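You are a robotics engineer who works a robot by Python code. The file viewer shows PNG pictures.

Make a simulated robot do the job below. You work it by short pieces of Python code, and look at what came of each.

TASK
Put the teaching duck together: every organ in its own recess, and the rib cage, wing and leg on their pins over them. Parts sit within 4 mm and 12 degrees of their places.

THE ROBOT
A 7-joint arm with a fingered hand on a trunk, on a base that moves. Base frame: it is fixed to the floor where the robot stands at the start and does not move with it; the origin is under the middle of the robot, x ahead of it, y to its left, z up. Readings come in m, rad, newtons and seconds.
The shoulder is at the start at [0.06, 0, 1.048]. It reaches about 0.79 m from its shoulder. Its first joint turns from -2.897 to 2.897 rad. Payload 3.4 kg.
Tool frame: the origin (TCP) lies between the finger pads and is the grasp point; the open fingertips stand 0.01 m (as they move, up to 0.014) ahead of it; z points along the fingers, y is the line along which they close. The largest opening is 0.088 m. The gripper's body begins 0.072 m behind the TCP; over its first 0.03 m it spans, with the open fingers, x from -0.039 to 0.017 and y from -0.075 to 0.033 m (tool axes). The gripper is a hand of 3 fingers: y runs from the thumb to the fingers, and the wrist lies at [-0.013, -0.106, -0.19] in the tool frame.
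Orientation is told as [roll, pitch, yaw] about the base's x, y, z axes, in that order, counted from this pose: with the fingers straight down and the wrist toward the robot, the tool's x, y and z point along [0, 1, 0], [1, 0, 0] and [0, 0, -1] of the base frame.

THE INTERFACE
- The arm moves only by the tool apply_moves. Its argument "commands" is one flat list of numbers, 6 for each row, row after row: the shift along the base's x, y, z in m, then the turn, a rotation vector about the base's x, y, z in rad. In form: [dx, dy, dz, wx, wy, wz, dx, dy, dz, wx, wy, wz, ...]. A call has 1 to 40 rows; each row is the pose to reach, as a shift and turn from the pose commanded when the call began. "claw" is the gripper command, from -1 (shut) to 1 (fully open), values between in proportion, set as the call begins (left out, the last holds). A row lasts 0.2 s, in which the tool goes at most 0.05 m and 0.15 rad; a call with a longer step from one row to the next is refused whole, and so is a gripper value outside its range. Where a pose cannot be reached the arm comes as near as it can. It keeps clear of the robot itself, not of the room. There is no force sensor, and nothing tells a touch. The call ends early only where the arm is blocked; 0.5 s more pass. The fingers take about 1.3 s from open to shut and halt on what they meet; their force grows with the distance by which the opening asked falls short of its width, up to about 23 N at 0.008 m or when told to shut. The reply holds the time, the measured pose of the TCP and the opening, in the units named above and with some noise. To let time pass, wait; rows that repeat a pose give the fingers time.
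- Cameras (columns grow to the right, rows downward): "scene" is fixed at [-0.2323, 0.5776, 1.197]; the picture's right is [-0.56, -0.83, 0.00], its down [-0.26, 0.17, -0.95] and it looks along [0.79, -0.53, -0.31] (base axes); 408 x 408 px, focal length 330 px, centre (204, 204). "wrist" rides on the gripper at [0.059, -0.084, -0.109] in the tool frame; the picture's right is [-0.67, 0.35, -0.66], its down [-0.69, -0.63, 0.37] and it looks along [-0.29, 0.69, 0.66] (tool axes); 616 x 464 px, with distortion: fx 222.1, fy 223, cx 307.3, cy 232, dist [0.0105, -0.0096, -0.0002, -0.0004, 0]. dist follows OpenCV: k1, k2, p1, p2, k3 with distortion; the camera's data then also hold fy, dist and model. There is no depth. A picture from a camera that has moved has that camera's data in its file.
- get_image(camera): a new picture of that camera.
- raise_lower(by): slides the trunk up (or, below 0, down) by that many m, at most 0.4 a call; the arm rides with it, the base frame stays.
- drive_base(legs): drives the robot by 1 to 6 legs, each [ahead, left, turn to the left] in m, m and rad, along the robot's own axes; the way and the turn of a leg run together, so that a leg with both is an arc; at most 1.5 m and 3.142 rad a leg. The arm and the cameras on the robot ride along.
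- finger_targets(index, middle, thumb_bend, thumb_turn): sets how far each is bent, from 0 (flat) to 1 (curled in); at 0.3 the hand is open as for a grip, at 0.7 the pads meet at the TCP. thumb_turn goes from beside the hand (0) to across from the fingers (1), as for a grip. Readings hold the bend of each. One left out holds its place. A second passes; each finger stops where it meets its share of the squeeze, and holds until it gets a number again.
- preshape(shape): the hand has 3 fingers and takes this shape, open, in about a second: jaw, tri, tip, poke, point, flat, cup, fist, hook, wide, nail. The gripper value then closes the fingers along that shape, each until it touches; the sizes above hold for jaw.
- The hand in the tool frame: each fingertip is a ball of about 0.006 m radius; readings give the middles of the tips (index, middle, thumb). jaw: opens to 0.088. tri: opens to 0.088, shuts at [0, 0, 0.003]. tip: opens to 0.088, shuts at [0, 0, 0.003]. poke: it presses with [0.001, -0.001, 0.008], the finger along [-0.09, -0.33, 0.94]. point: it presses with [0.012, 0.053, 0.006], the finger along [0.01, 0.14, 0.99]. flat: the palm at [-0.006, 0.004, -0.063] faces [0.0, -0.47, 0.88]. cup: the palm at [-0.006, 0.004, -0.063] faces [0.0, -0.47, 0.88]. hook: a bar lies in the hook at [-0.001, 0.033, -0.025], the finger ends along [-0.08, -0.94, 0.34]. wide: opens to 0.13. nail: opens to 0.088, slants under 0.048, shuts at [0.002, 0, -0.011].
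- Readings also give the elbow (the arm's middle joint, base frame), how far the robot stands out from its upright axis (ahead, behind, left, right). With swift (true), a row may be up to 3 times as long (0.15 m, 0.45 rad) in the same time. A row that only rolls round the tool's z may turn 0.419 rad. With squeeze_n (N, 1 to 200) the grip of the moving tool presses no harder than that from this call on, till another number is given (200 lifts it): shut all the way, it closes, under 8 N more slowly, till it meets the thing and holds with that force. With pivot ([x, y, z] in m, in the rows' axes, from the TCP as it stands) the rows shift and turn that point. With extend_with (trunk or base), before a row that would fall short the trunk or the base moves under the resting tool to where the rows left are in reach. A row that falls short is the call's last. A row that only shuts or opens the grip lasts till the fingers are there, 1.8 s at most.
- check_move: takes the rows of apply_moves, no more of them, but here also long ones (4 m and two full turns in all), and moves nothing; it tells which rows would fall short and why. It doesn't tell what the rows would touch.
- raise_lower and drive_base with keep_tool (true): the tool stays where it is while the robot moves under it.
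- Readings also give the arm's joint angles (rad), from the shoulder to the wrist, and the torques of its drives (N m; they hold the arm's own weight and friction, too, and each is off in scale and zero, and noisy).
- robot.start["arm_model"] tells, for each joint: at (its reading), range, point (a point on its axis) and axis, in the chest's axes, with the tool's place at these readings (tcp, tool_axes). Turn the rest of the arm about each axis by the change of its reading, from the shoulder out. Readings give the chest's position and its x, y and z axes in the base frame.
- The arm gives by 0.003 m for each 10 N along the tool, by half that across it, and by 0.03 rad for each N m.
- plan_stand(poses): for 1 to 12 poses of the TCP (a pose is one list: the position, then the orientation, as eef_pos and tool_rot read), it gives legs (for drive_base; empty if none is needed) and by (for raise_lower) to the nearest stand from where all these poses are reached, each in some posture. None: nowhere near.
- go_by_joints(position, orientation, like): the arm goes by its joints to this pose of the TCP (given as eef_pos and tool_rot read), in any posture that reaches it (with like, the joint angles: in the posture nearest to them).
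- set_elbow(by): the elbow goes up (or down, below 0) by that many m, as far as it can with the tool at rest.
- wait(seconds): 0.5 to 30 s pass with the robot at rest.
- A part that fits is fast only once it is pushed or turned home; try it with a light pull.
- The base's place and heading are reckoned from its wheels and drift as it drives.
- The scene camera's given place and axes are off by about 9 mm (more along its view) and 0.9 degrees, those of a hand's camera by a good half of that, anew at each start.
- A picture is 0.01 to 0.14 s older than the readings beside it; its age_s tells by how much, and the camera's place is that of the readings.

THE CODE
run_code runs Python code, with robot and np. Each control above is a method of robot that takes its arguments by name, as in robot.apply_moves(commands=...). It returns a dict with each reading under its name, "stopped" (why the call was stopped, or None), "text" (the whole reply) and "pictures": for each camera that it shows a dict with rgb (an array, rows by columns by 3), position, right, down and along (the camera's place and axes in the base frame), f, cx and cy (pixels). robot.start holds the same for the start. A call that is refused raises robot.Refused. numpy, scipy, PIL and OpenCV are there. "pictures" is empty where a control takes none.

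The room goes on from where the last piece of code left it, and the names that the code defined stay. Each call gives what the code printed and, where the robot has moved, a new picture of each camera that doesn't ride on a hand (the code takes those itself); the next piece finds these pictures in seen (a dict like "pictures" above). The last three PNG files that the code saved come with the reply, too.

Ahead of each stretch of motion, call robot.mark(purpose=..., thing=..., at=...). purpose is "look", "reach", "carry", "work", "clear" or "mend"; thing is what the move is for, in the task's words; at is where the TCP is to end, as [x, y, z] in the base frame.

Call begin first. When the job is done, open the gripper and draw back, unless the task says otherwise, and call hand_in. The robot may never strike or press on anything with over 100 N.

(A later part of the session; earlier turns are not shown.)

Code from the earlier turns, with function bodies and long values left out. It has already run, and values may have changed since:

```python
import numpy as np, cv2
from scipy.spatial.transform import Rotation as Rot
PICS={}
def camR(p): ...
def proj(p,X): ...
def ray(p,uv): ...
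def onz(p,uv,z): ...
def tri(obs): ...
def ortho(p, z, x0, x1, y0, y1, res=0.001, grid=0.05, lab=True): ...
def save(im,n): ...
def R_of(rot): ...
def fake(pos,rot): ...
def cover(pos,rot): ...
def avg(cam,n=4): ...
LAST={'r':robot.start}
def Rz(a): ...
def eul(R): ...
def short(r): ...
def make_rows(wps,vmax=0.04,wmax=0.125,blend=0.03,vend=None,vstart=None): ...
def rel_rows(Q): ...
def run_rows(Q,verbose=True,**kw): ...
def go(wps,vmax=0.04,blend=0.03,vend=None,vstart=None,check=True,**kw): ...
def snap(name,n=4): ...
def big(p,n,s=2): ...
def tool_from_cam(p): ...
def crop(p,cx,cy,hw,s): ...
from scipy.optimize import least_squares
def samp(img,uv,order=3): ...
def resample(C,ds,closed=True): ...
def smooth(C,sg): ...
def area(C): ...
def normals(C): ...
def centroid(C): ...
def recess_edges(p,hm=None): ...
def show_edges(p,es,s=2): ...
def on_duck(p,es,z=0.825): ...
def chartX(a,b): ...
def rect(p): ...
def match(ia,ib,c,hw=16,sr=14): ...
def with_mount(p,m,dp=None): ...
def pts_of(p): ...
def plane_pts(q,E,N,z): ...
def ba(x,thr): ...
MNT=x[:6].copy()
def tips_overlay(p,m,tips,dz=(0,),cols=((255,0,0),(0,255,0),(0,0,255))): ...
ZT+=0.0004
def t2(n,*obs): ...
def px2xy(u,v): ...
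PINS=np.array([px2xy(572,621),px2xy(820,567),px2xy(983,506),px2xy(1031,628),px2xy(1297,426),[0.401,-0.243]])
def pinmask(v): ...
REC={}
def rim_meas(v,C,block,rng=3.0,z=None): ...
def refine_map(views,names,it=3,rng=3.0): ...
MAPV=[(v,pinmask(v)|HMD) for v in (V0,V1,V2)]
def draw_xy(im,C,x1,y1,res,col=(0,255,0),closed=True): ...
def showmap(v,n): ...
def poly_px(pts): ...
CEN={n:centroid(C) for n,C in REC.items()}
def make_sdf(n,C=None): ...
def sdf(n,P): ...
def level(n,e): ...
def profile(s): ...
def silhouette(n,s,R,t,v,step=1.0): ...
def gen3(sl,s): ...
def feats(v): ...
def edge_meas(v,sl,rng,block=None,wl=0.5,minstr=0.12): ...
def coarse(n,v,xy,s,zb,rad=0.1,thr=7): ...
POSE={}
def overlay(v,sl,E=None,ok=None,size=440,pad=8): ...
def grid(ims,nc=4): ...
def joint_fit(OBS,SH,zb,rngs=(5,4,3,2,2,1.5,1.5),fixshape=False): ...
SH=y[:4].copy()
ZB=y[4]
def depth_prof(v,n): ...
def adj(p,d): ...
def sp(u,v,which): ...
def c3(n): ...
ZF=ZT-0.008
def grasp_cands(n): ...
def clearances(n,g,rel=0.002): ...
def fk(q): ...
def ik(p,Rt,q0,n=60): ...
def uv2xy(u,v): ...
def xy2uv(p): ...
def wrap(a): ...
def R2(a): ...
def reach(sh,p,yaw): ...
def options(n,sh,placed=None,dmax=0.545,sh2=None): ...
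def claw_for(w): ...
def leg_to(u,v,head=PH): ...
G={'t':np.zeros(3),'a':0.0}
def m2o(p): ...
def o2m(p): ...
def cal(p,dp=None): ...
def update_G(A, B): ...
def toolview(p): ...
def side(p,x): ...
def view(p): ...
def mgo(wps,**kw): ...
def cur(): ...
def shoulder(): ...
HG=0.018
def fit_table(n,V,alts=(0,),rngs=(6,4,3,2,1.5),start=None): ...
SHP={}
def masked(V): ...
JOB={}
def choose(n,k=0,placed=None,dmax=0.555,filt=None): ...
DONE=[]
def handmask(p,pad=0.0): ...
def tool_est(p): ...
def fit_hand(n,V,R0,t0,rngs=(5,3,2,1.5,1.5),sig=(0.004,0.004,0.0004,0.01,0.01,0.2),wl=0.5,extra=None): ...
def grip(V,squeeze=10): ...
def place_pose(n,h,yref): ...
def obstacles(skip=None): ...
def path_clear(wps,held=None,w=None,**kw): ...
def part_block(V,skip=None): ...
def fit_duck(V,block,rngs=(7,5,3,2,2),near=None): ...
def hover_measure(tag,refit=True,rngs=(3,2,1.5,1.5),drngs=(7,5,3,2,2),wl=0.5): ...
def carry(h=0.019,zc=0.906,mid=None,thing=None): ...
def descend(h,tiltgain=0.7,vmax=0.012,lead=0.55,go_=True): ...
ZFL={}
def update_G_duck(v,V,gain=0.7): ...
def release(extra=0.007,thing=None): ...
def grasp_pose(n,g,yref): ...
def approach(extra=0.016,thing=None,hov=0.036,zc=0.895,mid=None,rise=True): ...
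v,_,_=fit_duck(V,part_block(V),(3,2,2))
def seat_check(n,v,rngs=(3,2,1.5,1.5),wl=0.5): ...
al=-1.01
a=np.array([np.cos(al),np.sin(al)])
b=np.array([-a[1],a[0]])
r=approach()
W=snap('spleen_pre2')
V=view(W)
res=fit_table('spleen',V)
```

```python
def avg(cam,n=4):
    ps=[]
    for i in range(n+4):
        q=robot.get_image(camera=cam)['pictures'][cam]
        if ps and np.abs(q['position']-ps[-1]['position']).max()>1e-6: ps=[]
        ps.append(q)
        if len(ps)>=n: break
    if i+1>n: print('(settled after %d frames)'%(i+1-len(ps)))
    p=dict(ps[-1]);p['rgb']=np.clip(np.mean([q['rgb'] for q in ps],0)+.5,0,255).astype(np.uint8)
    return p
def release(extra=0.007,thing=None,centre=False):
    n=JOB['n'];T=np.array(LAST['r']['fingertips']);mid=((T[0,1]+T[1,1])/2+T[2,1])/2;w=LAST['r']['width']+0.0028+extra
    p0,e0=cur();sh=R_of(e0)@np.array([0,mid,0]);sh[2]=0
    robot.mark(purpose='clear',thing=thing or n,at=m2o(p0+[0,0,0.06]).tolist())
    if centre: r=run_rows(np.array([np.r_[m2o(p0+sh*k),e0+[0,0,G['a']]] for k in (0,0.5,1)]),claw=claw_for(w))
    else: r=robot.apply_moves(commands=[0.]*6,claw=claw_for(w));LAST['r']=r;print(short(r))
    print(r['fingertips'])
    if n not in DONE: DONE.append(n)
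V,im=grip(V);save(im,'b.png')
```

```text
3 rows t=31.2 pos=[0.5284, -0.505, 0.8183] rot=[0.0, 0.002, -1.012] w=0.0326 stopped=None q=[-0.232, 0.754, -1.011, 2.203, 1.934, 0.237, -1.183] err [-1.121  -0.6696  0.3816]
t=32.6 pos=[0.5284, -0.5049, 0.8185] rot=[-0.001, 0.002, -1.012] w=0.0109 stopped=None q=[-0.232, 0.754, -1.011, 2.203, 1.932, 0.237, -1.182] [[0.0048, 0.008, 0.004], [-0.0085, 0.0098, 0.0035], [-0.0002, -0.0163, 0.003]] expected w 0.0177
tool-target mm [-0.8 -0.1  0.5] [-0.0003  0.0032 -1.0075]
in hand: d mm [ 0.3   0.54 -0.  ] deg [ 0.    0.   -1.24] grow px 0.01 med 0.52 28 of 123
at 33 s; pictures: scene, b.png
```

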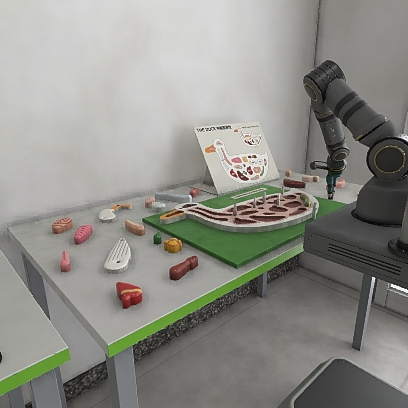

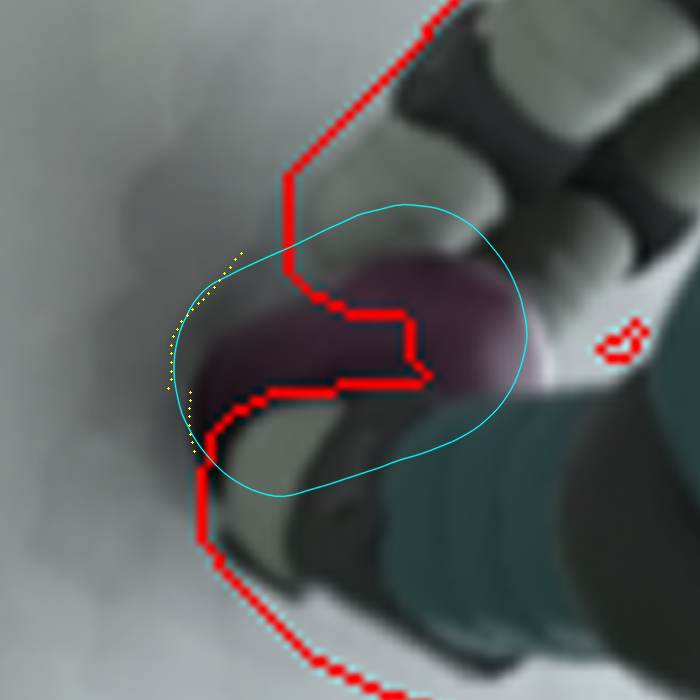

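```python
def handmask(p,pad=0.0,fingers=True):
    q=toolview(p);m=np.zeros((464,616),np.uint8);T=np.array(p['rd']['fingertips'])
    rs=np.random.RandomState(0).randn(150,3);rs/=np.linalg.norm(rs,axis=1,keepdims=True)
    def cap(a,ra,b,rb):
        uv=proj(q,np.vstack([a+(ra+pad)*rs,b+(rb+pad)*rs]));cv2.fillPoly(m,[cv2.convexHull(uv.round().astype(np.int32))],255)
    th=T[2];j=np.array([0,-0.031+0.1*(th[1]+0.025),-0.034]);k=np.array([0,min(th[1]-0.002,0.75*th[1]-0.011),-0.014])
    cap(th,0.0066,k,0.0085);cap(k,0.0085,j,0.0105)
    for t in T[:2] if fingers else []:
        k=np.array([t[0]*1.2,0.55*t[1]+0.022,-0.022]);cap(t,0.0066,k,0.008);cap(k,0.008,np.array([t[0]*1.5,0.038,-0.055]),0.009)
    cv2.fillPoly(m,[(np.array([(672,545),(690,495),(740,445),(790,345),(910,362),(1110,450),(1232,395),(1232,928),(1135,928),(1030,785),(1025,735),(940,665),(865,555),(722,635)])/2).round().astype(np.int32)],255)
    return cv2.dilate(m,np.ones((3,3),np.uint8))
def view(p):
    q={k:v for k,v in p.items() if k not in('L','F')};q['T']=tool_est(p);q=with_mount(q,MNT);q['hm']=handmask(p);q['ht']=handmask(p,fingers=False);return q
def fit_hand(n,V,R0,t0,rngs=(4,3,2,1.5,1.5),sig=(0.004,0.004,0.0004,0.015,0.015,0.2),wl=0.35,extra=None):
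    s_=SHP.get(n,SH);pv=V['T'][0];d=np.zeros(6);sig=np.array(sig)
    if n=='spleen': sig[5]=1e-4
    def RT(d): Rd=Rot.from_rotvec(d[3:]).as_matrix();return Rd@R0,Rd@(t0-pv)+pv+d[:3]
    bl=V['ht'] if extra is None else V['ht']|extra
    for rng in rngs:
        sl=silhouette(n,s_,*RT(d),V);E,ok,w=edge_meas(V,sl,rng,bl,wl);X=gen3(sl,s_)
        fg=samp(V['hm'],sl['u'],0)>0;E2,ok2,w2=edge_meas(V,sl,min(rng,2.5),bl,0.1);E[fg]=E2[fg];ok[fg]=ok2[fg];w[fg]=0.6*w2[fg]
        def f(z):
            R,t=RT(z[:6]);r=((((proj(V,X@R.T+t)-E)*sl['n']).sum(1)+z[6])*w)[ok]/0.5;r=np.sign(r)*np.sqrt(np.log1p(r*r))*0.5
            return np.r_[r,z[:6]/sig,(z[6]-0.15)/0.2]
        s=least_squares(f,np.r_[d,0],x_scale=[0.001]*3+[0.02]*3+[0.3]);d=s.x[:6]
    R,t=RT(d);e=((proj(V,X@R.T+t)-E)*sl['n']).sum(1)[ok]
    print('in hand: d mm',(d[:3]*1000).round(2),'deg',np.degrees(d[3:]).round(2),'grow px %.2f'%s.x[6],'med %.2f'%np.median(abs(e+s.x[6])),ok.sum(),'of',len(ok))
    return R,t,silhouette(n,s_,R,t,V),E,ok
def measure_grip(W,shift=None,**kw):
    n=JOB['n'];V=view(W);pt,Rt=V['T'];T=np.array(W['rd']['fingertips']);mid=((T[0,1]+T[1,1])/2+T[2,1])/2
    t0=np.r_[POSE[n][:2],ZB];c=np.r_[POSE[n][:2]+R2(POSE[n][2])@JOB['g']['c'],ZB];now=(Rt.T@(c-pt))[1]
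    t0=t0+Rt[:,1]*[1,1,0]*(mid-now) if shift is None else t0+shift
    R,t,sl,E,ok=fit_hand(n,V,Rz(POSE[n][2]),t0,**kw)
    JOB['Rh'],JOB['th']=Rt.T@R,Rt.T@(t-pt);JOB['w']=W['rd']['width'];print('part origin in tool mm',(JOB['th']*1000).round(1))
    q=dict(V);q['hm']=V['ht'];return V,overlay(masked(q),sl,E,ok,700,pad=20)
def grip(V,squeeze=10,**kw):
    n,g=JOB['n'],JOB['g'];p,yw=grasp_pose(n,g,JOB['y1']);JOB['y1']=yw
    off=V['T'][0]-cur()[0]
    mgo([(p-0.4*off,[0,0,yw])],vmax=0.02,vend=0.004)
    r=robot.apply_moves(commands=[0.]*6,claw=-1,squeeze_n=squeeze);LAST['r']=r;print(short(r),r['fingertips'],'expected w %.4f'%g['w'])
    return measure_grip(snap(n+'_grip'),**kw)
V,im=measure_grip(PICS['spleen_grip'],wl=0.15);save(im,'b.png')
```

```text
in hand: d mm [-2.45 -1.96  0.03] deg [ 0.01  0.28 -0.  ] grow px 0.16 med 0.27 66 of 124
part origin in tool mm [-4.  -2.6 18.5]
at 33 s; pictures: b.png
```

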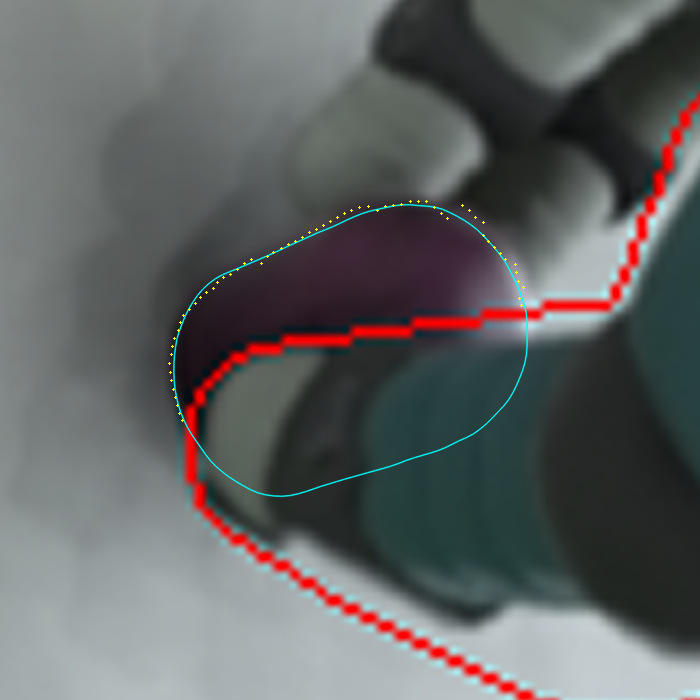

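```python
r=carry(h=0.017);print(r['fingertips'])
v=hover_measure('_hover',wl=0.3)
```

```text
clearances mm {'pins': 6.1}
15 rows t=36.1 pos=[0.5423, -0.1449, 0.8597] rot=[-0.001, 0.001, -1.012] w=0.0098 stopped=None q=[-1.634, 1.389, -1.517, 2.124, 0.967, 0.956, 0.857] err [-0.2161 -0.6002 -0.8834]
[[0.0063, 0.0068, 0.0046], [-0.0099, 0.0109, 0.003], [0.0013, -0.015, 0.0015]]
in hand: d mm [-0.22 -0.5   0.06] deg [0.02 0.33 0.  ] grow px 0.17 med 0.20 63 of 124
duck fit: d mm [ 1.25 -0.73 -0.22] mrad [-0.4  0.4 -1.3] bias 0.03 med 0.08 mm 641 sd [0.06 0.07 0.08 0.89 0.84 0.52]
part - recess mm [ 1.23 -0.1 ] turn deg -0.07 underside over rim mm 8.4..8.6 worst gap mm 0.06
at 36 s; pictures: scene, b.png, a.png
```

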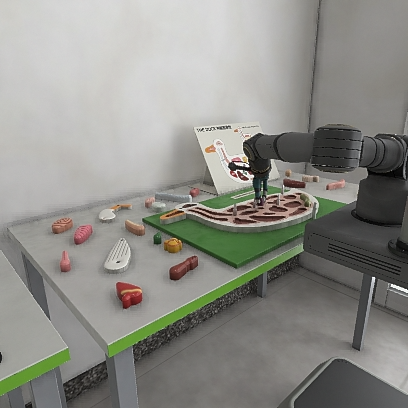

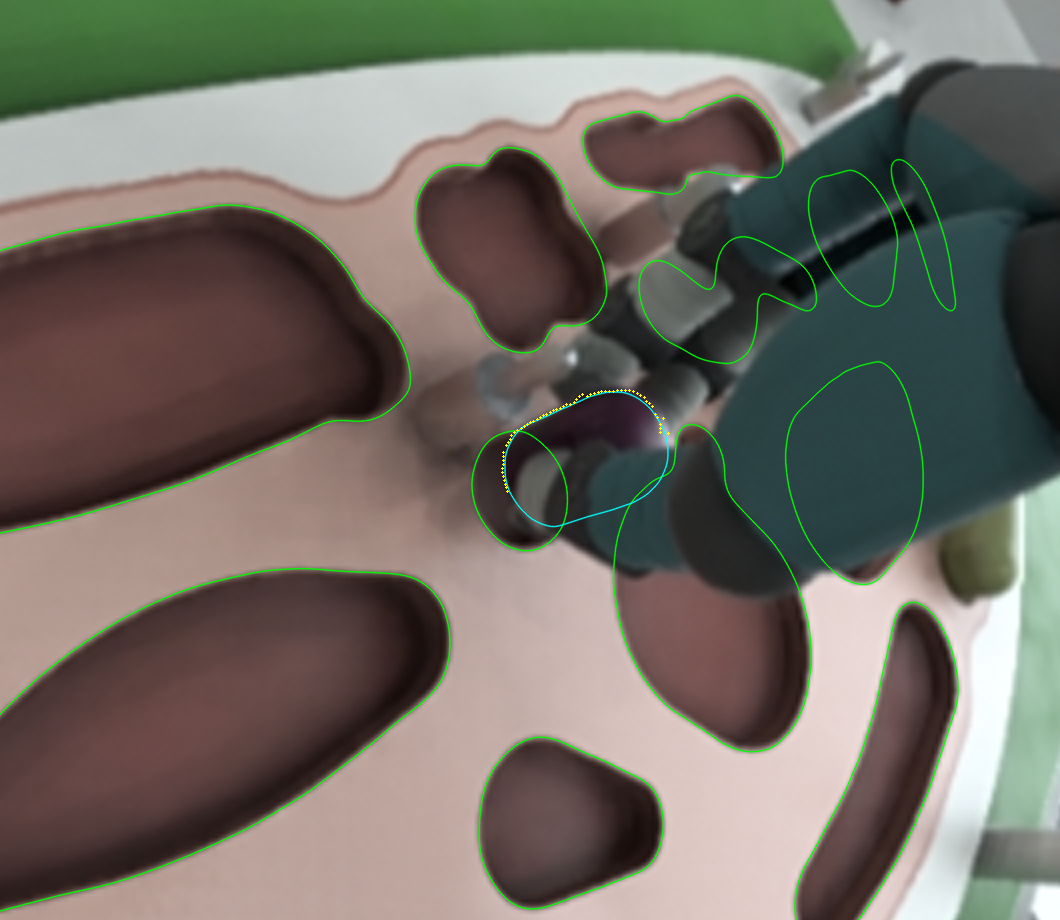

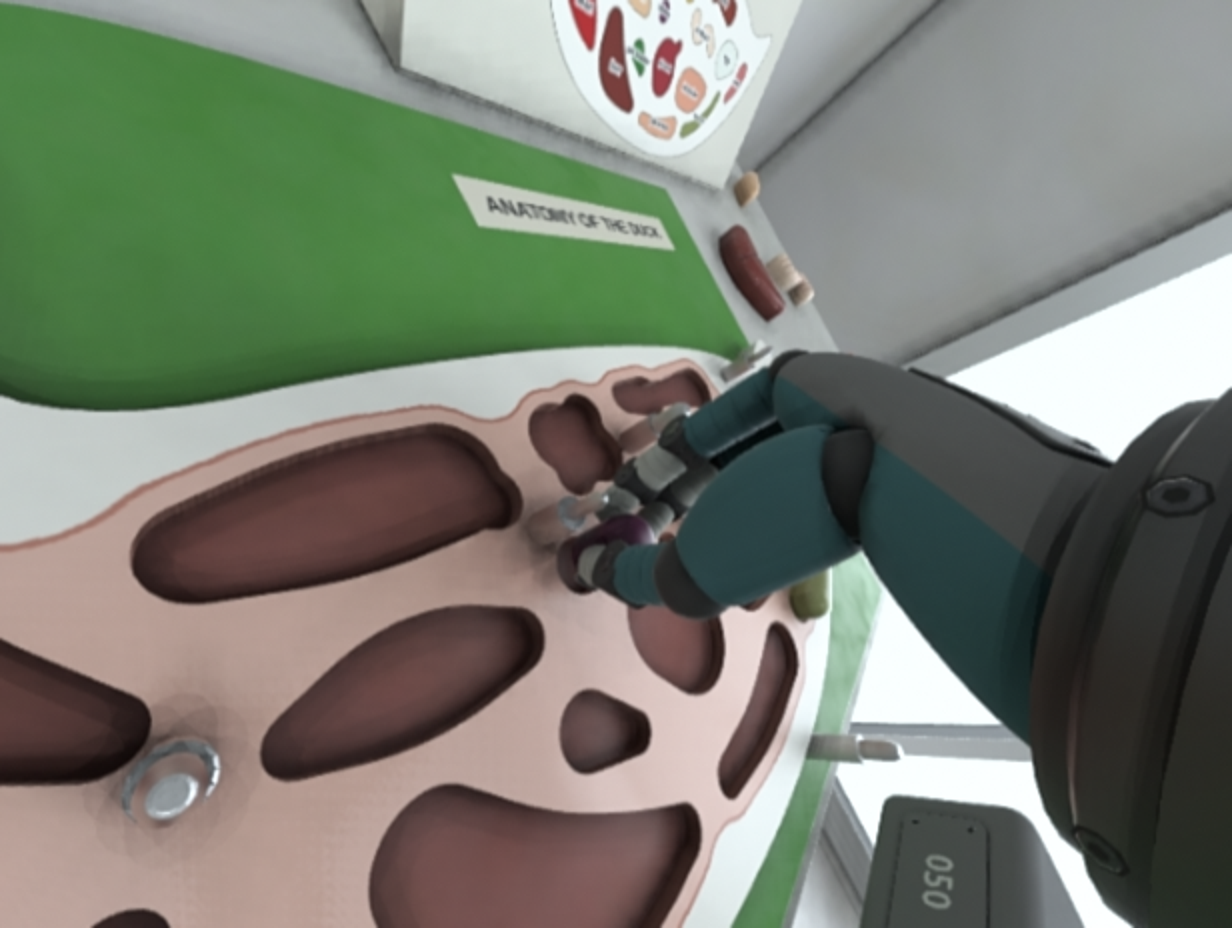

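```python
MAPV.append((JOB['v'],JOB['bl']))
update_G_duck(JOB['v'],JOB['V'],0.5)
r=descend(0.0005,lead=0.35)
v=hover_measure('_seat',refit=False,drngs=(3,2,2));print(r['fingertips'])
```

```text
G [ 0.0029 -0.0022  0.0003] -0.0035
shift mm [ -1.37   0.08 -15.96] turn deg [ 0.07 -0.43  0.  ]
2 rows t=36.9 pos=[0.5395, -0.1437, 0.8447] rot=[0.004, -0.008, -1.014] w=0.0097 stopped=None q=[-1.642, 1.405, -1.485, 2.135, 0.986, 0.93, 0.874] err [-1.6453  0.5172  0.0763]
duck fit: d mm [ 1.27  0.44 -0.27] mrad [-0.3  0.2  0.6] bias 0.03 med 0.09 mm 604 sd [0.05 0.07 0.08 0.84 0.78 0.53]
part - recess mm [-0.3  -0.27] turn deg -0.05 underside over rim mm -6.9..-6.8 worst gap mm 0.90
[[0.0063, 0.0068, 0.0046], [-0.0099, 0.0109, 0.003], [0.0013, -0.015, 0.0015]]
at 37 s; pictures: scene, b.png, a.png
```

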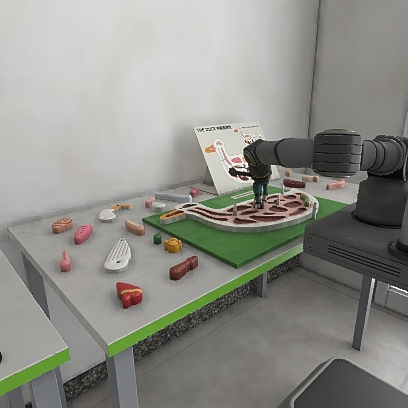

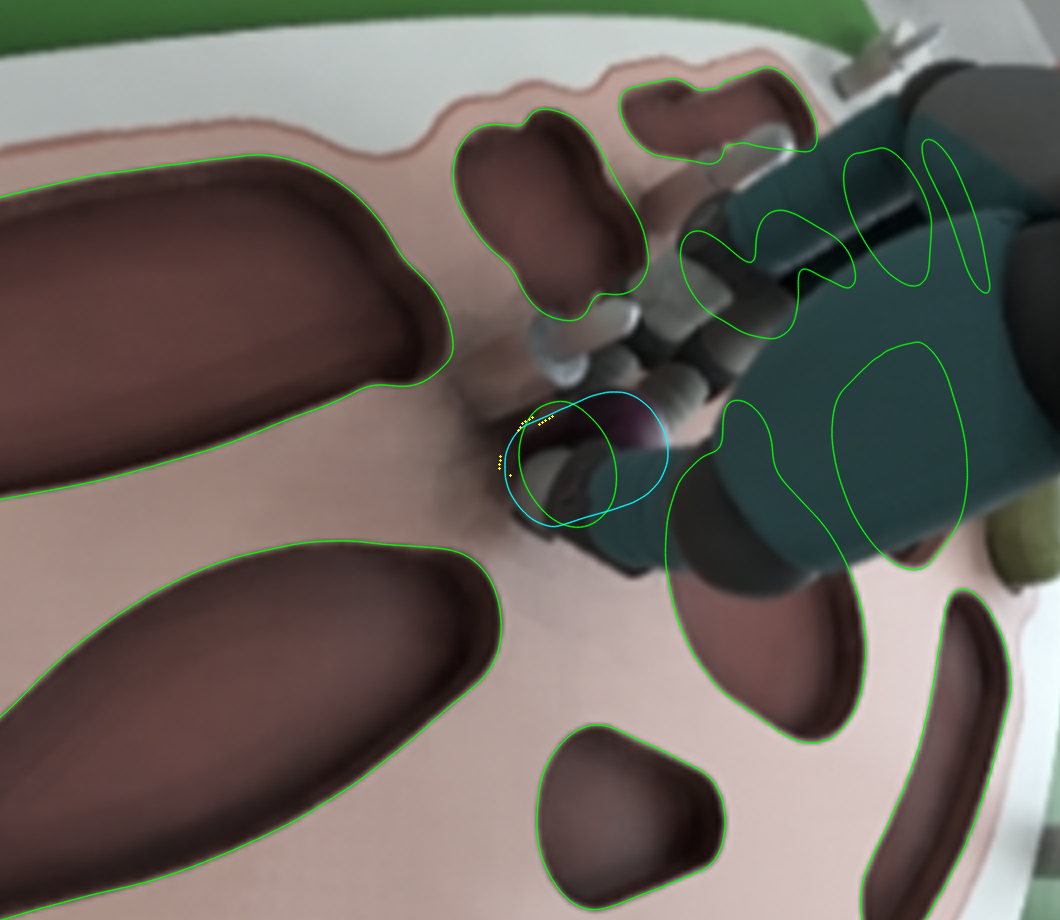

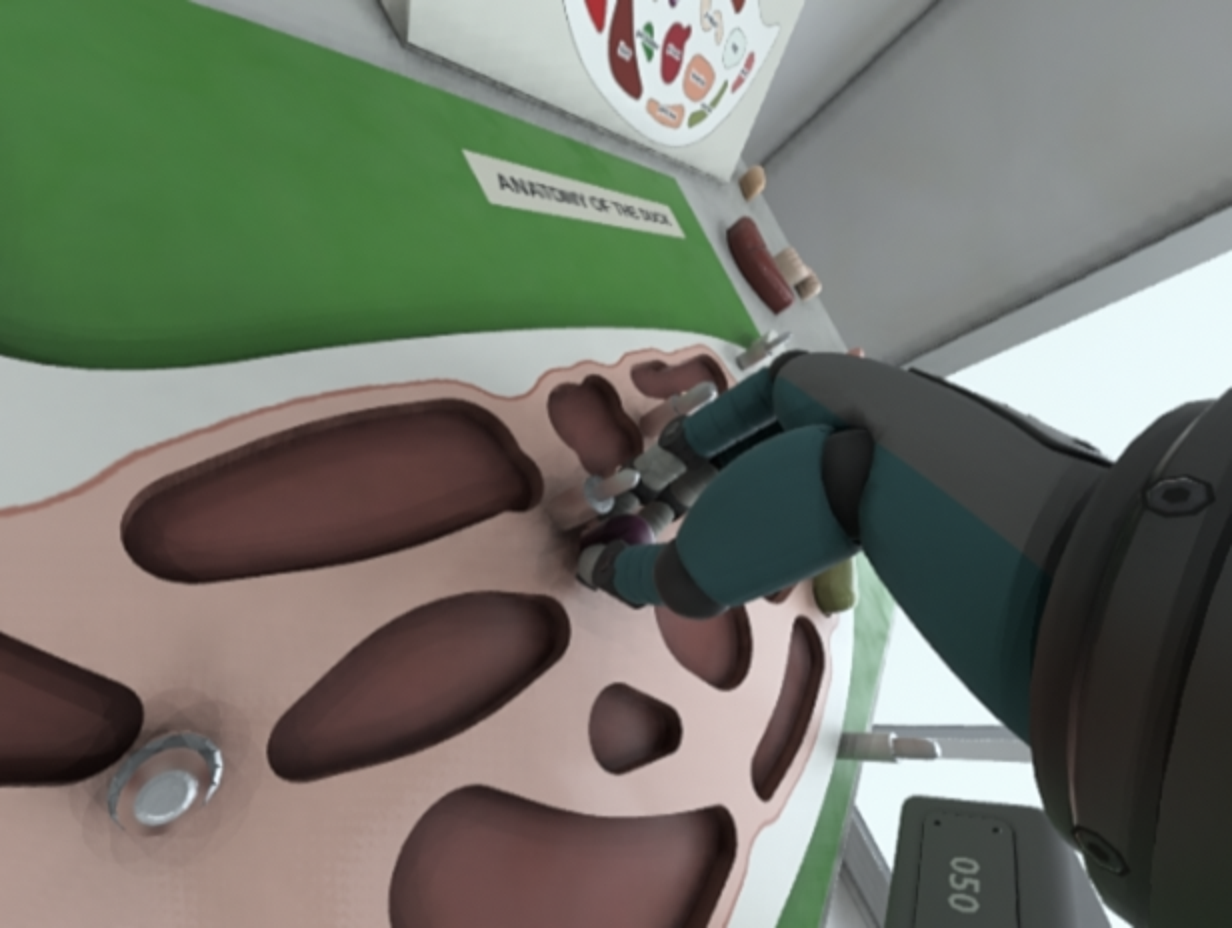

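```python
MAPV.append((JOB['v'],JOB['bl']))
release(extra=0.0215)
W=snap('spleen_rel');V=view(W);v,_,_=fit_duck(V,part_block(V),(3,2,2));im1=seat_check('spleen',v,wl=0.2)
def remap_recs(names,rng=2.5):
    old={n:REC[n].copy() for n in names};refine_map(MAPV,names,it=2,rng=rng)
    for n in names:
        ch=sdf(n,REC[n]-CEN[n]);make_sdf(n);print(n,'map change mm %.2f..%.2f'%(ch.min()*1000,ch.max()*1000),end='; ')
    print()
remap_recs(['esoph','lung','ovary','stomach','gall','liver'])
choose('esoph',placed=DONE)
r=approach(thing='gullet');print(r['elbow'])
W=snap('esoph_pre');V=view(W);res=fit_table('esoph',V)
big(masked(V),'a.png');save(np.hstack([overlay(V,*res[2:],600),im1]),'b.png')
```

```text
t=38.3 pos=[0.5397, -0.1438, 0.8448] rot=[0.004, -0.008, -1.014] w=0.0331 stopped=None q=[-1.641, 1.405, -1.485, 2.135, 0.986, 0.93, 0.874]
[[0.005, 0.0226, 0.003], [-0.0099, 0.022, 0.0029], [0.0, -0.0241, 0.0028]]
duck fit: d mm [ 1.29  0.38 -0.32] mrad [-0.2  0.2  0.5] bias 0.04 med 0.09 mm 605 sd [0.05 0.07 0.08 0.82 0.78 0.53]
spleen seat: mm [-0.7  0.1 -0.3] deg [-0.1 -0.7 -0. ] 34
esoph map change mm -0.41..0.22; lung map change mm -0.81..0.27; ovary map change mm -2.32..0.42; stomach map change mm -0.18..0.24; gall map change mm -0.10..0.20; liver map change mm -0.21..0.13; 
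esoph al 5.03 s 0.006 w 0.018 cost 1.0 dif -0.0003 yaws 0.03 -1.26 wrist 0.54 0.51 clear 0.0555 [-0.14  0.15  0.12] {'trachea': 0.0009, 'pin': 0.0555}
clearances mm {'pins': 9.8, 'spleen': 4.1}
18 rows t=42.7 pos=[0.6134, -0.6715, 0.8542] rot=[-0.005, 0.001, 0.031] w=0.0336 stopped=None q=[0.73, 1.175, -0.764, 0.958, 1.428, 1.122, -1.534] err [-0.2891 -1.3978 -0.2302]
[0.3856, -0.4064, 1.1212]
esoph fit [(np.float64(0.33), [0.6149, -0.6721, 1.2903])] moved mm [-3.1 -0.6 -1.4]
at 43 s; pictures: scene, a.png, b.png
```

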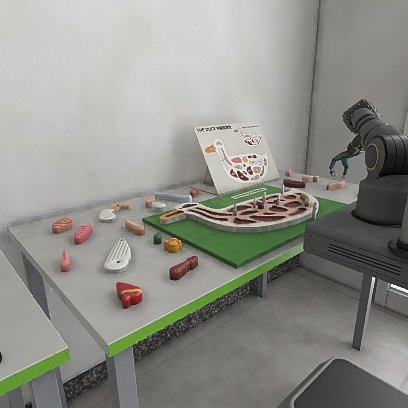

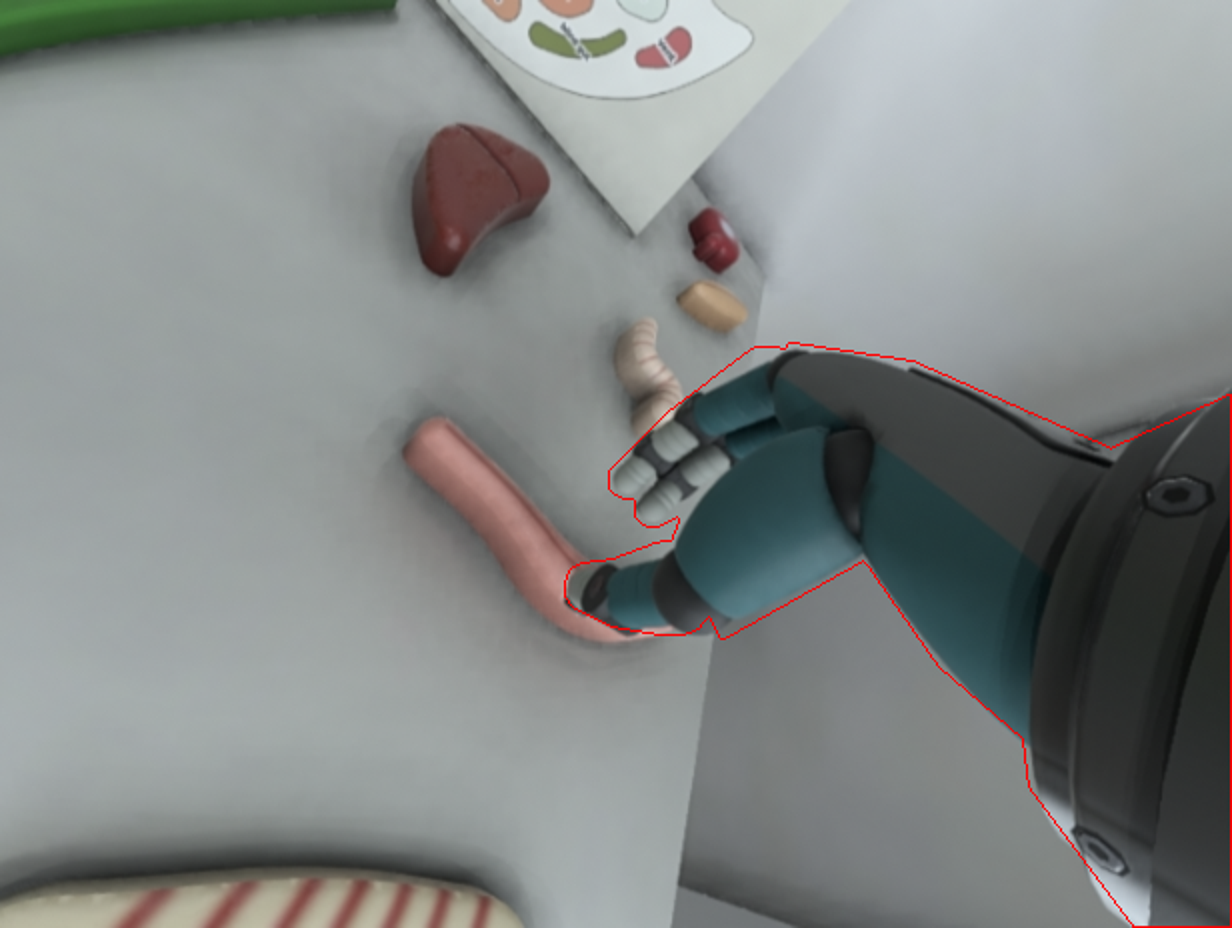

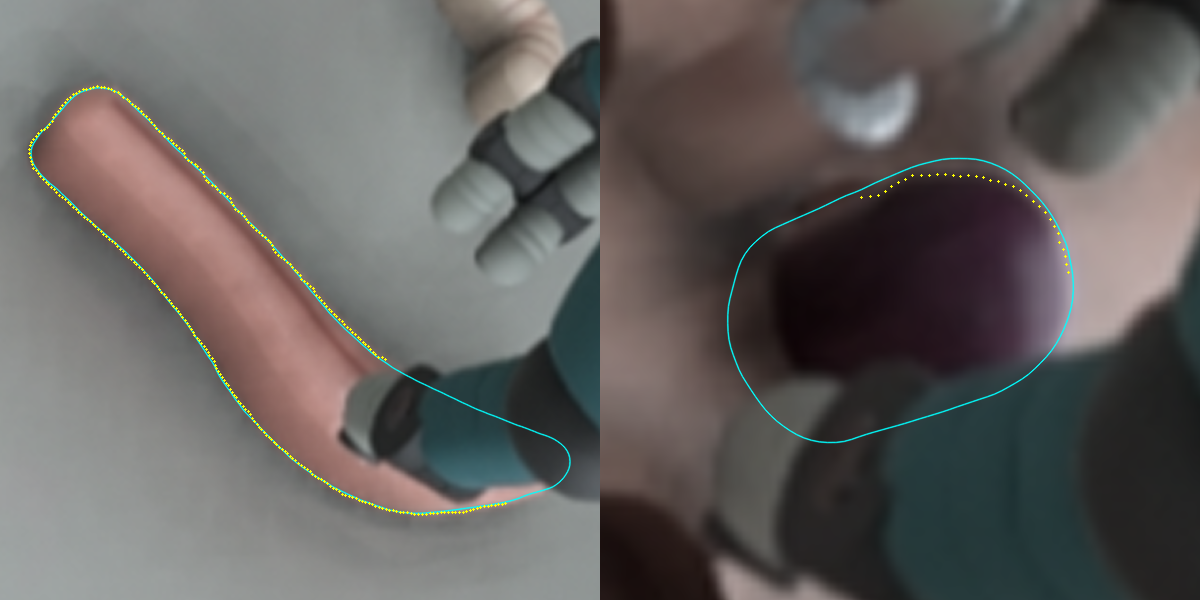

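```python
vs={k:view(PICS[k]) for k in ('cecum_pre','cecum_grip','spleen_pre2','spleen_grip','esoph_pre')}
keepP={k:v.copy() for k,v in POSE.items()}
OBS=[('liver',v) for v in vs.values()]+[('oviduct',v) for v in vs.values()]+[('esoph',vs[k]) for k in('spleen_pre2','spleen_grip','esoph_pre')]
y,D=joint_fit(OBS,SH,ZB,rngs=(4,3,2,1.5,1.5))
print([round(float(np.median(abs(((proj(v,gen3(sl,y[:4])@Rz(POSE[n][2]).T+np.r_[POSE[n][:2],y[4]])-E)*sl['n']).sum(1)[ok]))),2) if ok.any() else None for n,v,sl,E,ok,w in D])
y2,D=joint_fit([('liver',vs['esoph_pre']),('esoph',vs['esoph_pre'])],SH,ZB,rngs=(3,2,1.5,1.5))
y3,D=joint_fit([('liver',vs['cecum_pre']),('cecum',vs['cecum_pre']),('spleen',vs['cecum_pre'])],SH,ZB,rngs=(3,2,1.5,1.5))
POSE.update(keepP)
POSE['gizzard']=coarse('gizzard',vs['esoph_pre'],np.array([0.985,-0.62]),SH,ZB)
res=fit_table('gizzard',vs['esoph_pre'],alts=(0,0.3,-0.3,np.pi));res2=fit_table('stomach',vs['esoph_pre'],alts=(0,np.pi))
save(np.hstack([overlay(V,*res[2:],600),overlay(V,*res2[2:],600)]),'b.png')
```

```text
[0.0012 0.0287 0.0245 0.0113 0.8009] 0.3130490414123772
liver [ 0.7427 -0.5233 -0.7898]
oviduct [ 0.7498 -0.6583  2.4107]
esoph [ 0.6151 -0.6723  1.2912]
[0.2, 0.31, 0.53, 0.27, 0.27, 0.41, 0.45, 0.73, 0.41, 0.68, 1.18, 0.46, 0.26]
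[0.0013 0.0219 0.0014 0.008  0.801 ] 0.16156159287100386
liver [ 0.742  -0.5234 -0.7886]
esoph [ 0.6148 -0.6723  1.2959]
[0.001  0.0241 0.0077 0.0063 0.7995] 0.1688604452498244
liver [ 0.7447 -0.5243 -0.7911]
cecum [ 0.5365 -0.5352  1.6357]
spleen [ 0.526  -0.5015  0.2539]
gizzard [ 0.9155  0.9982 -0.633  -2.8623] 2nd [0.8941 0.2094]
gizzard fit [(np.float64(0.45), [0.9999, -0.6327, -2.8014]), (np.float64(0.46), [0.9998, -0.6327, -2.8048]), (np.float64(0.46), [0.9999, -0.6327, -2.8]), (np.float64(0.5), [1.0029, -0.6333, 0.1422])] moved mm [ 1.6  0.2 60.9]
stomach fit [(np.float64(0.23), [0.9003, -0.6686, 0.8167]), (np.float64(0.44), [0.9008, -0.671, 3.943])] moved mm [-1.8  0.6 -4.2]
at 43 s; pictures: b.png
```

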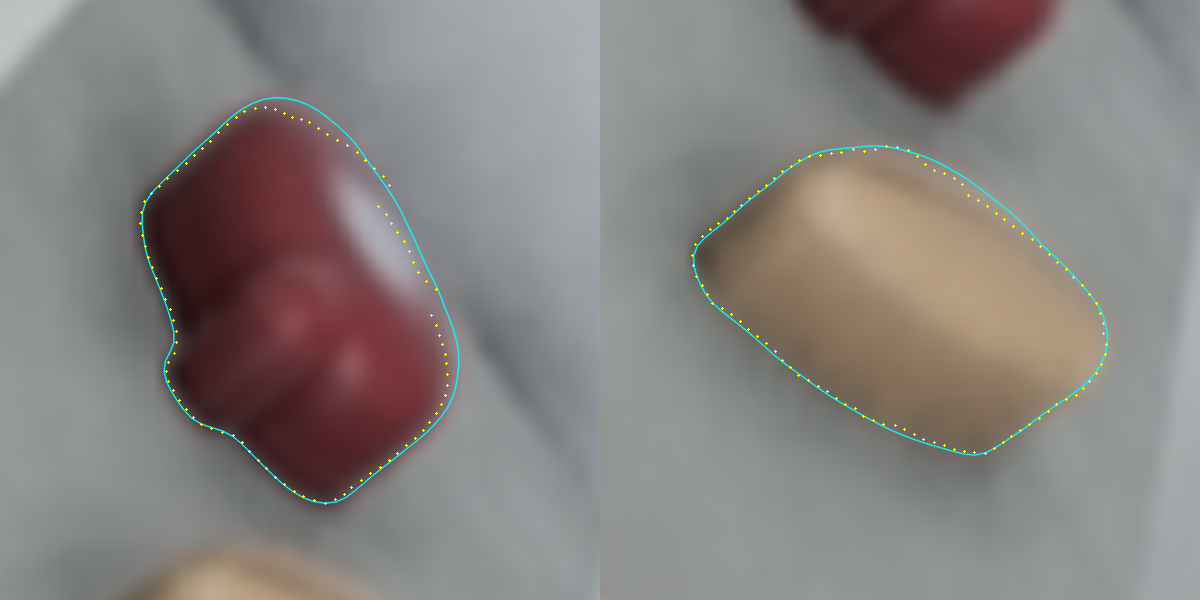

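```python
def shape_fit(obs,s0,zb):
    y=np.r_[s0,np.concatenate([p for n,v,p in obs])]
    for rng in (3,2,1.5,1.5,1.5):
        D=[]
        for i,(n,v,_) in enumerate(obs):
            q=y[4+3*i:7+3*i];sl=silhouette(n,y[:4],Rz(q[2]),np.r_[q[:2],zb],v);D.append((sl,)+edge_meas(v,sl,rng,v['hm'],0.35))
        def f(y):
            r=np.concatenate([(((proj(v,gen3(sl,y[:4])@Rz(y[6+3*i]).T+np.r_[y[4+3*i:6+3*i],zb])-E)*sl['n']).sum(1)*w)[ok]/0.5 for i,((n,v,_),(sl,E,ok,w)) in enumerate(zip(obs,D))])
            return np.r_[np.sign(r)*np.sqrt(np.log1p(r*r)),(y[2:4]-s0[2:4])/0.001]
        s=least_squares(f,y,x_scale=np.r_[[0.001]*4,[0.001,0.001,0.02]*len(obs)],max_nfev=10);y=s.x
    print(y[:4]*1000,'med',np.median(abs(s.fun))*0.5);return y[:4]
ZB=0.8004
o_thin=[('cecum',vs['cecum_pre'],np.array([0.5369,-0.5339,1.632])),('esoph',vs['esoph_pre'],POSE['esoph']),('esoph',vs['spleen_grip'],POSE['esoph']),('spleen',vs['cecum_pre'],np.array([0.5263,-0.5005,0])),('spleen',vs['spleen_pre2'],np.array([0.5272,-0.5005,0]))]
o_wide=[('liver',vs[k],np.array([0.7427,-0.5233,-0.79])) for k in vs]
shape_fit(o_thin,SH,ZB);shape_fit(o_wide,SH,ZB);s_all=shape_fit(o_thin+o_wide,SH,ZB)
```

```text
[ 1.2225 25.6335  7.5048  8.1681] med 0.1523294037297665
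[ 1.4487 24.5602  8.1575  7.5464] med 0.10973041122201502
[ 1.1965 24.0448  8.0644  6.0945] med 0.15985235467368203
at 43 s; pictures: none, as the robot has not moved
```

```python
SH=np.array([0.0013,0.0248,0.0078,0.0074])
V=view(PICS['esoph_pre']);res=fit_table('esoph',V)
V,im=grip(V);save(im,'b.png')
```

```text
esoph fit [(np.float64(0.31), [0.6151, -0.6723, 1.2921])] moved mm [ 0.2 -0.2  1.8]
3 rows t=43.8 pos=[0.6119, -0.6712, 0.8182] rot=[-0.003, 0.001, 0.031] w=0.0336 stopped=None q=[0.747, 1.229, -0.723, 0.962, 1.452, 1.073, -1.59] err [ 1.286  -0.735  -0.3804]
t=45.2 pos=[0.6118, -0.6712, 0.8186] rot=[-0.005, 0.001, 0.031] w=0.0139 stopped=None q=[0.747, 1.229, -0.724, 0.963, 1.452, 1.073, -1.59] [[0.0051, 0.0112, 0.0033], [-0.0087, 0.0126, 0.0026], [-0.0002, -0.0164, 0.0028]] expected w 0.0181
in hand: d mm [-0.83 -0.33  0.15] deg [-0.39  0.24  0.94] grow px 0.19 med 0.16 271 of 443
part origin in tool mm [-6.4  2.6 17.6]
at 45 s; pictures: scene, b.png
```

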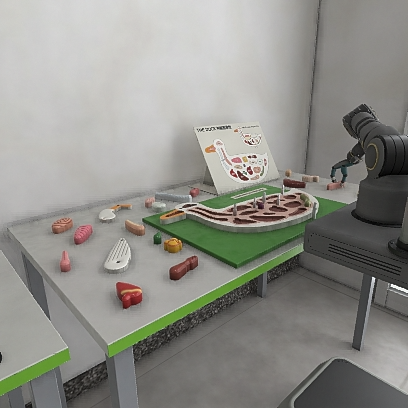

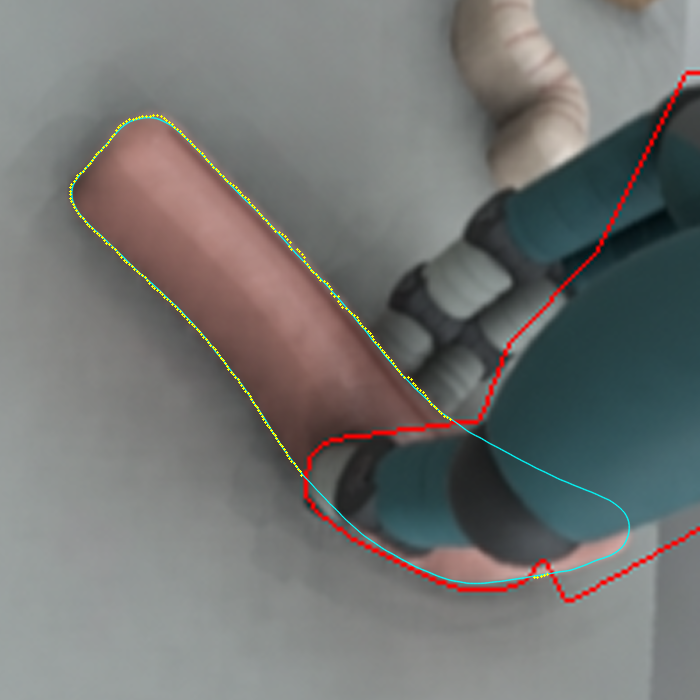

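```python
def carry(h=0.017,zc=0.906,mid=None,thing=None,off=(0,0)):
    n=JOB['n'];p0,e0=cur();p,yw=place_pose(n,h,JOB['y2']);JOB['y2']=yw;fin=p-[0,0,h];p=p+np.r_[off,0]
    wps=[(np.r_[p0[:2],zc-0.012],[0,0,e0[2]])]+(mid or [])+[(np.r_[p[:2],zc+0.006],[0,0,yw]),(p,[0,0,yw])]
    cl=path_clear(wps,held=n,blend=0.025);print('clearances mm',cl)
    if cl and min(cl.values())<1.0: raise RuntimeError('path too near')
    robot.mark(purpose='carry',thing=thing or n,at=m2o(fin).tolist())
    r=mgo(wps,blend=0.025,vend=0.004);print(r['fingertips'],'elbow',r['elbow']);return r
print(np.linalg.norm(REC['esoph']-PINS[0],axis=1).min())
r=carry(thing='gullet',off=(0.0018,0.0008))
v=hover_measure('_hover')
```

```text
0.0077493822790568176
clearances mm {'pins': 5.0}
23 rows t=50.8 pos=[0.605, 0.0133, 0.8607] rot=[-0.002, 0.003, -1.272] w=0.0149 stopped=None q=[-1.272, 1.524, -1.531, 1.168, 0.869, 1.524, 1.538] err [1.4078 0.2413 0.957 ]
[[0.0061, 0.0129, 0.0034], [-0.0085, 0.012, 0.0033], [0.0015, -0.0135, 0.002]] elbow [0.2676, 0.0023, 1.0576]
in hand: d mm [ 0.99 -0.03  0.06] deg [-0.21 -1.2  -3.21] grow px -0.09 med 0.29 288 of 446
duck fit: d mm [-0.76  0.54 -0.71] mrad [ 0.5  0.5 -0.1] bias 0.01 med 0.13 mm 637 sd [0.08 0.07 0.11 0.86 0.88 0.51]
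part - recess mm [3.28 2.51] turn deg -2.93 underside over rim mm 7.8..10.0 worst gap mm -2.98
at 51 s; pictures: scene, b.png, a.png
```

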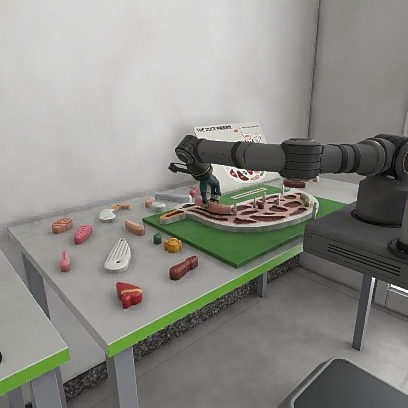

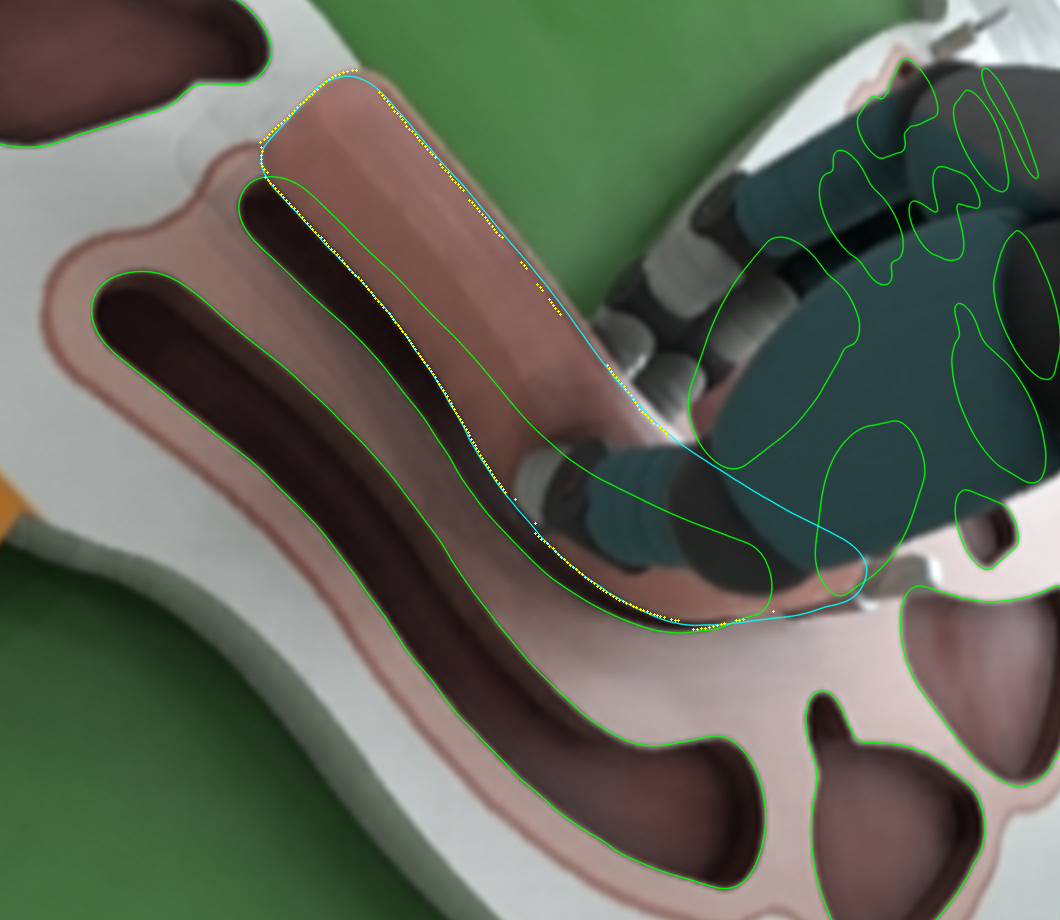

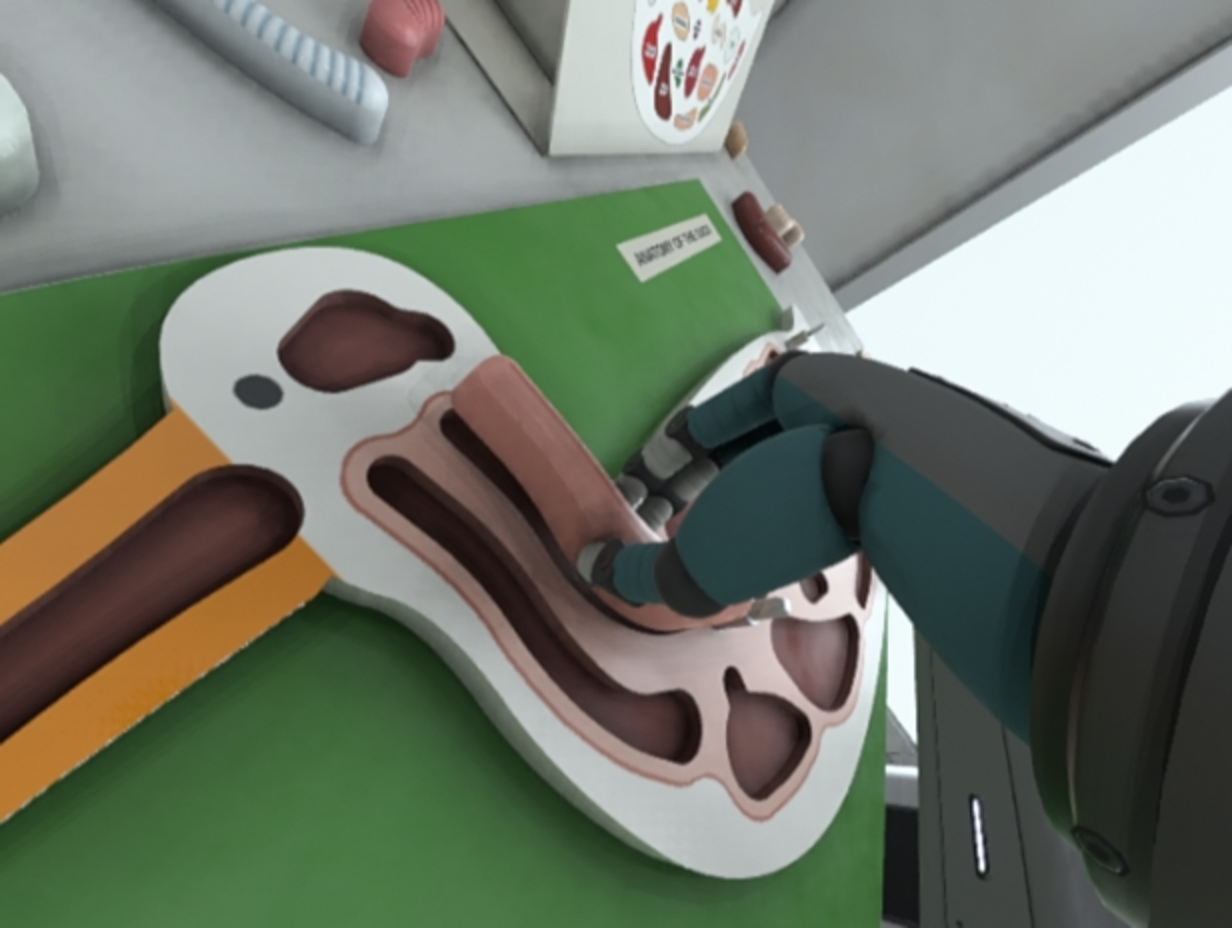

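```python
def robust_hand(n,V,R,t,wl=0.35,extra=None,sig=(0.002,0.002,0.0004,0.04,0.04,0.06),starts=None):
    """several starts, keep the one whose outline lies on the strongest edges"""
    import io,contextlib
    s_=SHP.get(n,SH);pv=V['T'][0];Rt=V['T'][1];best=None
    starts=starts or [(0,0),(0.002,0),(-0.002,0),(0,0.035),(0,-0.035),(0.0015,0.03),(0.0015,-0.03)]
    for dy,da in starts:
        if n=='spleen' and da: continue
        R1=Rz(da)@R;t1=Rz(da)@(t-pv)+pv+Rt[:,1]*[1,1,0]*dy;buf=io.StringIO()
        with contextlib.redirect_stdout(buf): o=fit_hand(n,V,R1,t1,rngs=(5,3,2,1.5),sig=sig,wl=wl,extra=extra)
        sl=o[2];bl=V['ht'] if extra is None else V['ht']|extra;E,ok,w=edge_meas(V,sl,1.5,bl,wl,minstr=0.1)
        d=abs(((E-sl['u'])*sl['n']).sum(1));vis=samp(bl,sl['u'],0)==0
        sc=(ok*w*np.exp(-0.5*(d/0.5)**2))[vis].mean()
        if best is None or sc>best[0]: best=(sc,o,buf.getvalue())
    R1,t1=best[1][:2];print('score %.2f'%best[0],'in-hand change mm',((t1-t)*1000).round(1),'deg',np.degrees(Rot.from_matrix(R1@R.T).as_rotvec()).round(1),'|',best[2].split('grow')[1].strip())
    return best[1]
def hover_measure(tag,refit=True,drngs=(7,5,3,2,2),wl=0.35,W=None,starts=None):
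    n=JOB['n'];W=W or snap(n+tag);V=view(W);pt,Rt=V['T'];R,t=Rt@JOB['Rh'],Rt@JOB['th']+pt
    s_=SHP.get(n,SH)
    if refit:
        R,t,sl,E,ok=robust_hand(n,V,R,t,wl=wl,extra=pinmask(V),starts=starts);JOB['Rh'],JOB['th']=Rt.T@R,Rt.T@(t-pt)
    else: sl=silhouette(n,s_,R,t,V);E,ok,_=edge_meas(V,sl,2,V['ht'],wl)
    bl=part_block(V);cv2.fillPoly(bl,[(sl['u']+sl['n']*3).round().astype(np.int32)],255)
    v,X,Ed=fit_duck(V,bl,drngs);pt,Rt=v['T'];R,t=Rt@JOB['Rh'],Rt@JOB['th']+pt
    a=np.arctan2(R[1,0]-R[0,1],R[0,0]+R[1,1]);C=level(n,0.0013)[0][0];Xb=np.c_[C,0*C[:,0]]@R.T+t
    JOB['under']=(Xb[:,2].min()-ZT,Xb[:,2].max()-ZT);JOB['gap']=-sdf(n,Xb[:,:2]-CEN[n]).max()
    print('part - recess mm',((t[:2]-CEN[n])*1000).round(2),'turn deg %.2f'%np.degrees(a),'tilt',np.degrees(R[:2,2]).round(1),'underside over rim mm %.1f..%.1f'%tuple(np.array(JOB['under'])*1000),'worst gap mm %.2f'%(JOB['gap']*1000))
    JOB['v']=v;JOB['V']=V;JOB['bl']=bl
    im=cv2.resize(v['rgb'],None,fx=4,fy=4,interpolation=cv2.INTER_CUBIC);im=(255*(im/255.)**0.8).astype(np.uint8);P=lambda u:(((u+0.5)*4-0.5)*16).round().astype(np.int32)
    for k,C in REC.items():
        U=proj(v,np.c_[C,np.full(len(C),ZT)])
        if abs(U).max()<1500 and k not in DONE:
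            vis=samp(bl,U.clip(0,615),0)==0
            for i in range(len(U)):
                if k==n or (vis[i] and vis[i-1]): cv2.line(im,tuple(P(U[i-1]).tolist()),tuple(P(U[i]).tolist()),(0,255,0),1,cv2.LINE_AA,4)
    cv2.polylines(im,[P(sl['u'])],True,(0,255,255),1,cv2.LINE_AA,4)
    for e in E[ok]: cv2.circle(im,tuple((P(e)//16).tolist()),1,(255,255,0),-1)
    save(im[660:1480,720:1640],'b.png');return v
v=hover_measure('_hover',W=PICS['esoph_hover'])
```

```text
score 0.56 in-hand change mm [ 0.1  0.2 -0.1] deg [ 4.3 -2.2  2.1] | px 0.44 med 0.15 323 of 440
duck fit: d mm [-0.76  0.54 -0.71] mrad [ 0.5  0.5 -0.1] bias 0.01 med 0.13 mm 641 sd [0.08 0.07 0.11 0.86 0.88 0.52]
part - recess mm [3.37 2.74] turn deg -0.88 tilt [-3.1 -4.4] underside over rim mm 3.0..14.2 worst gap mm -2.52
at 51 s; pictures: b.png
```

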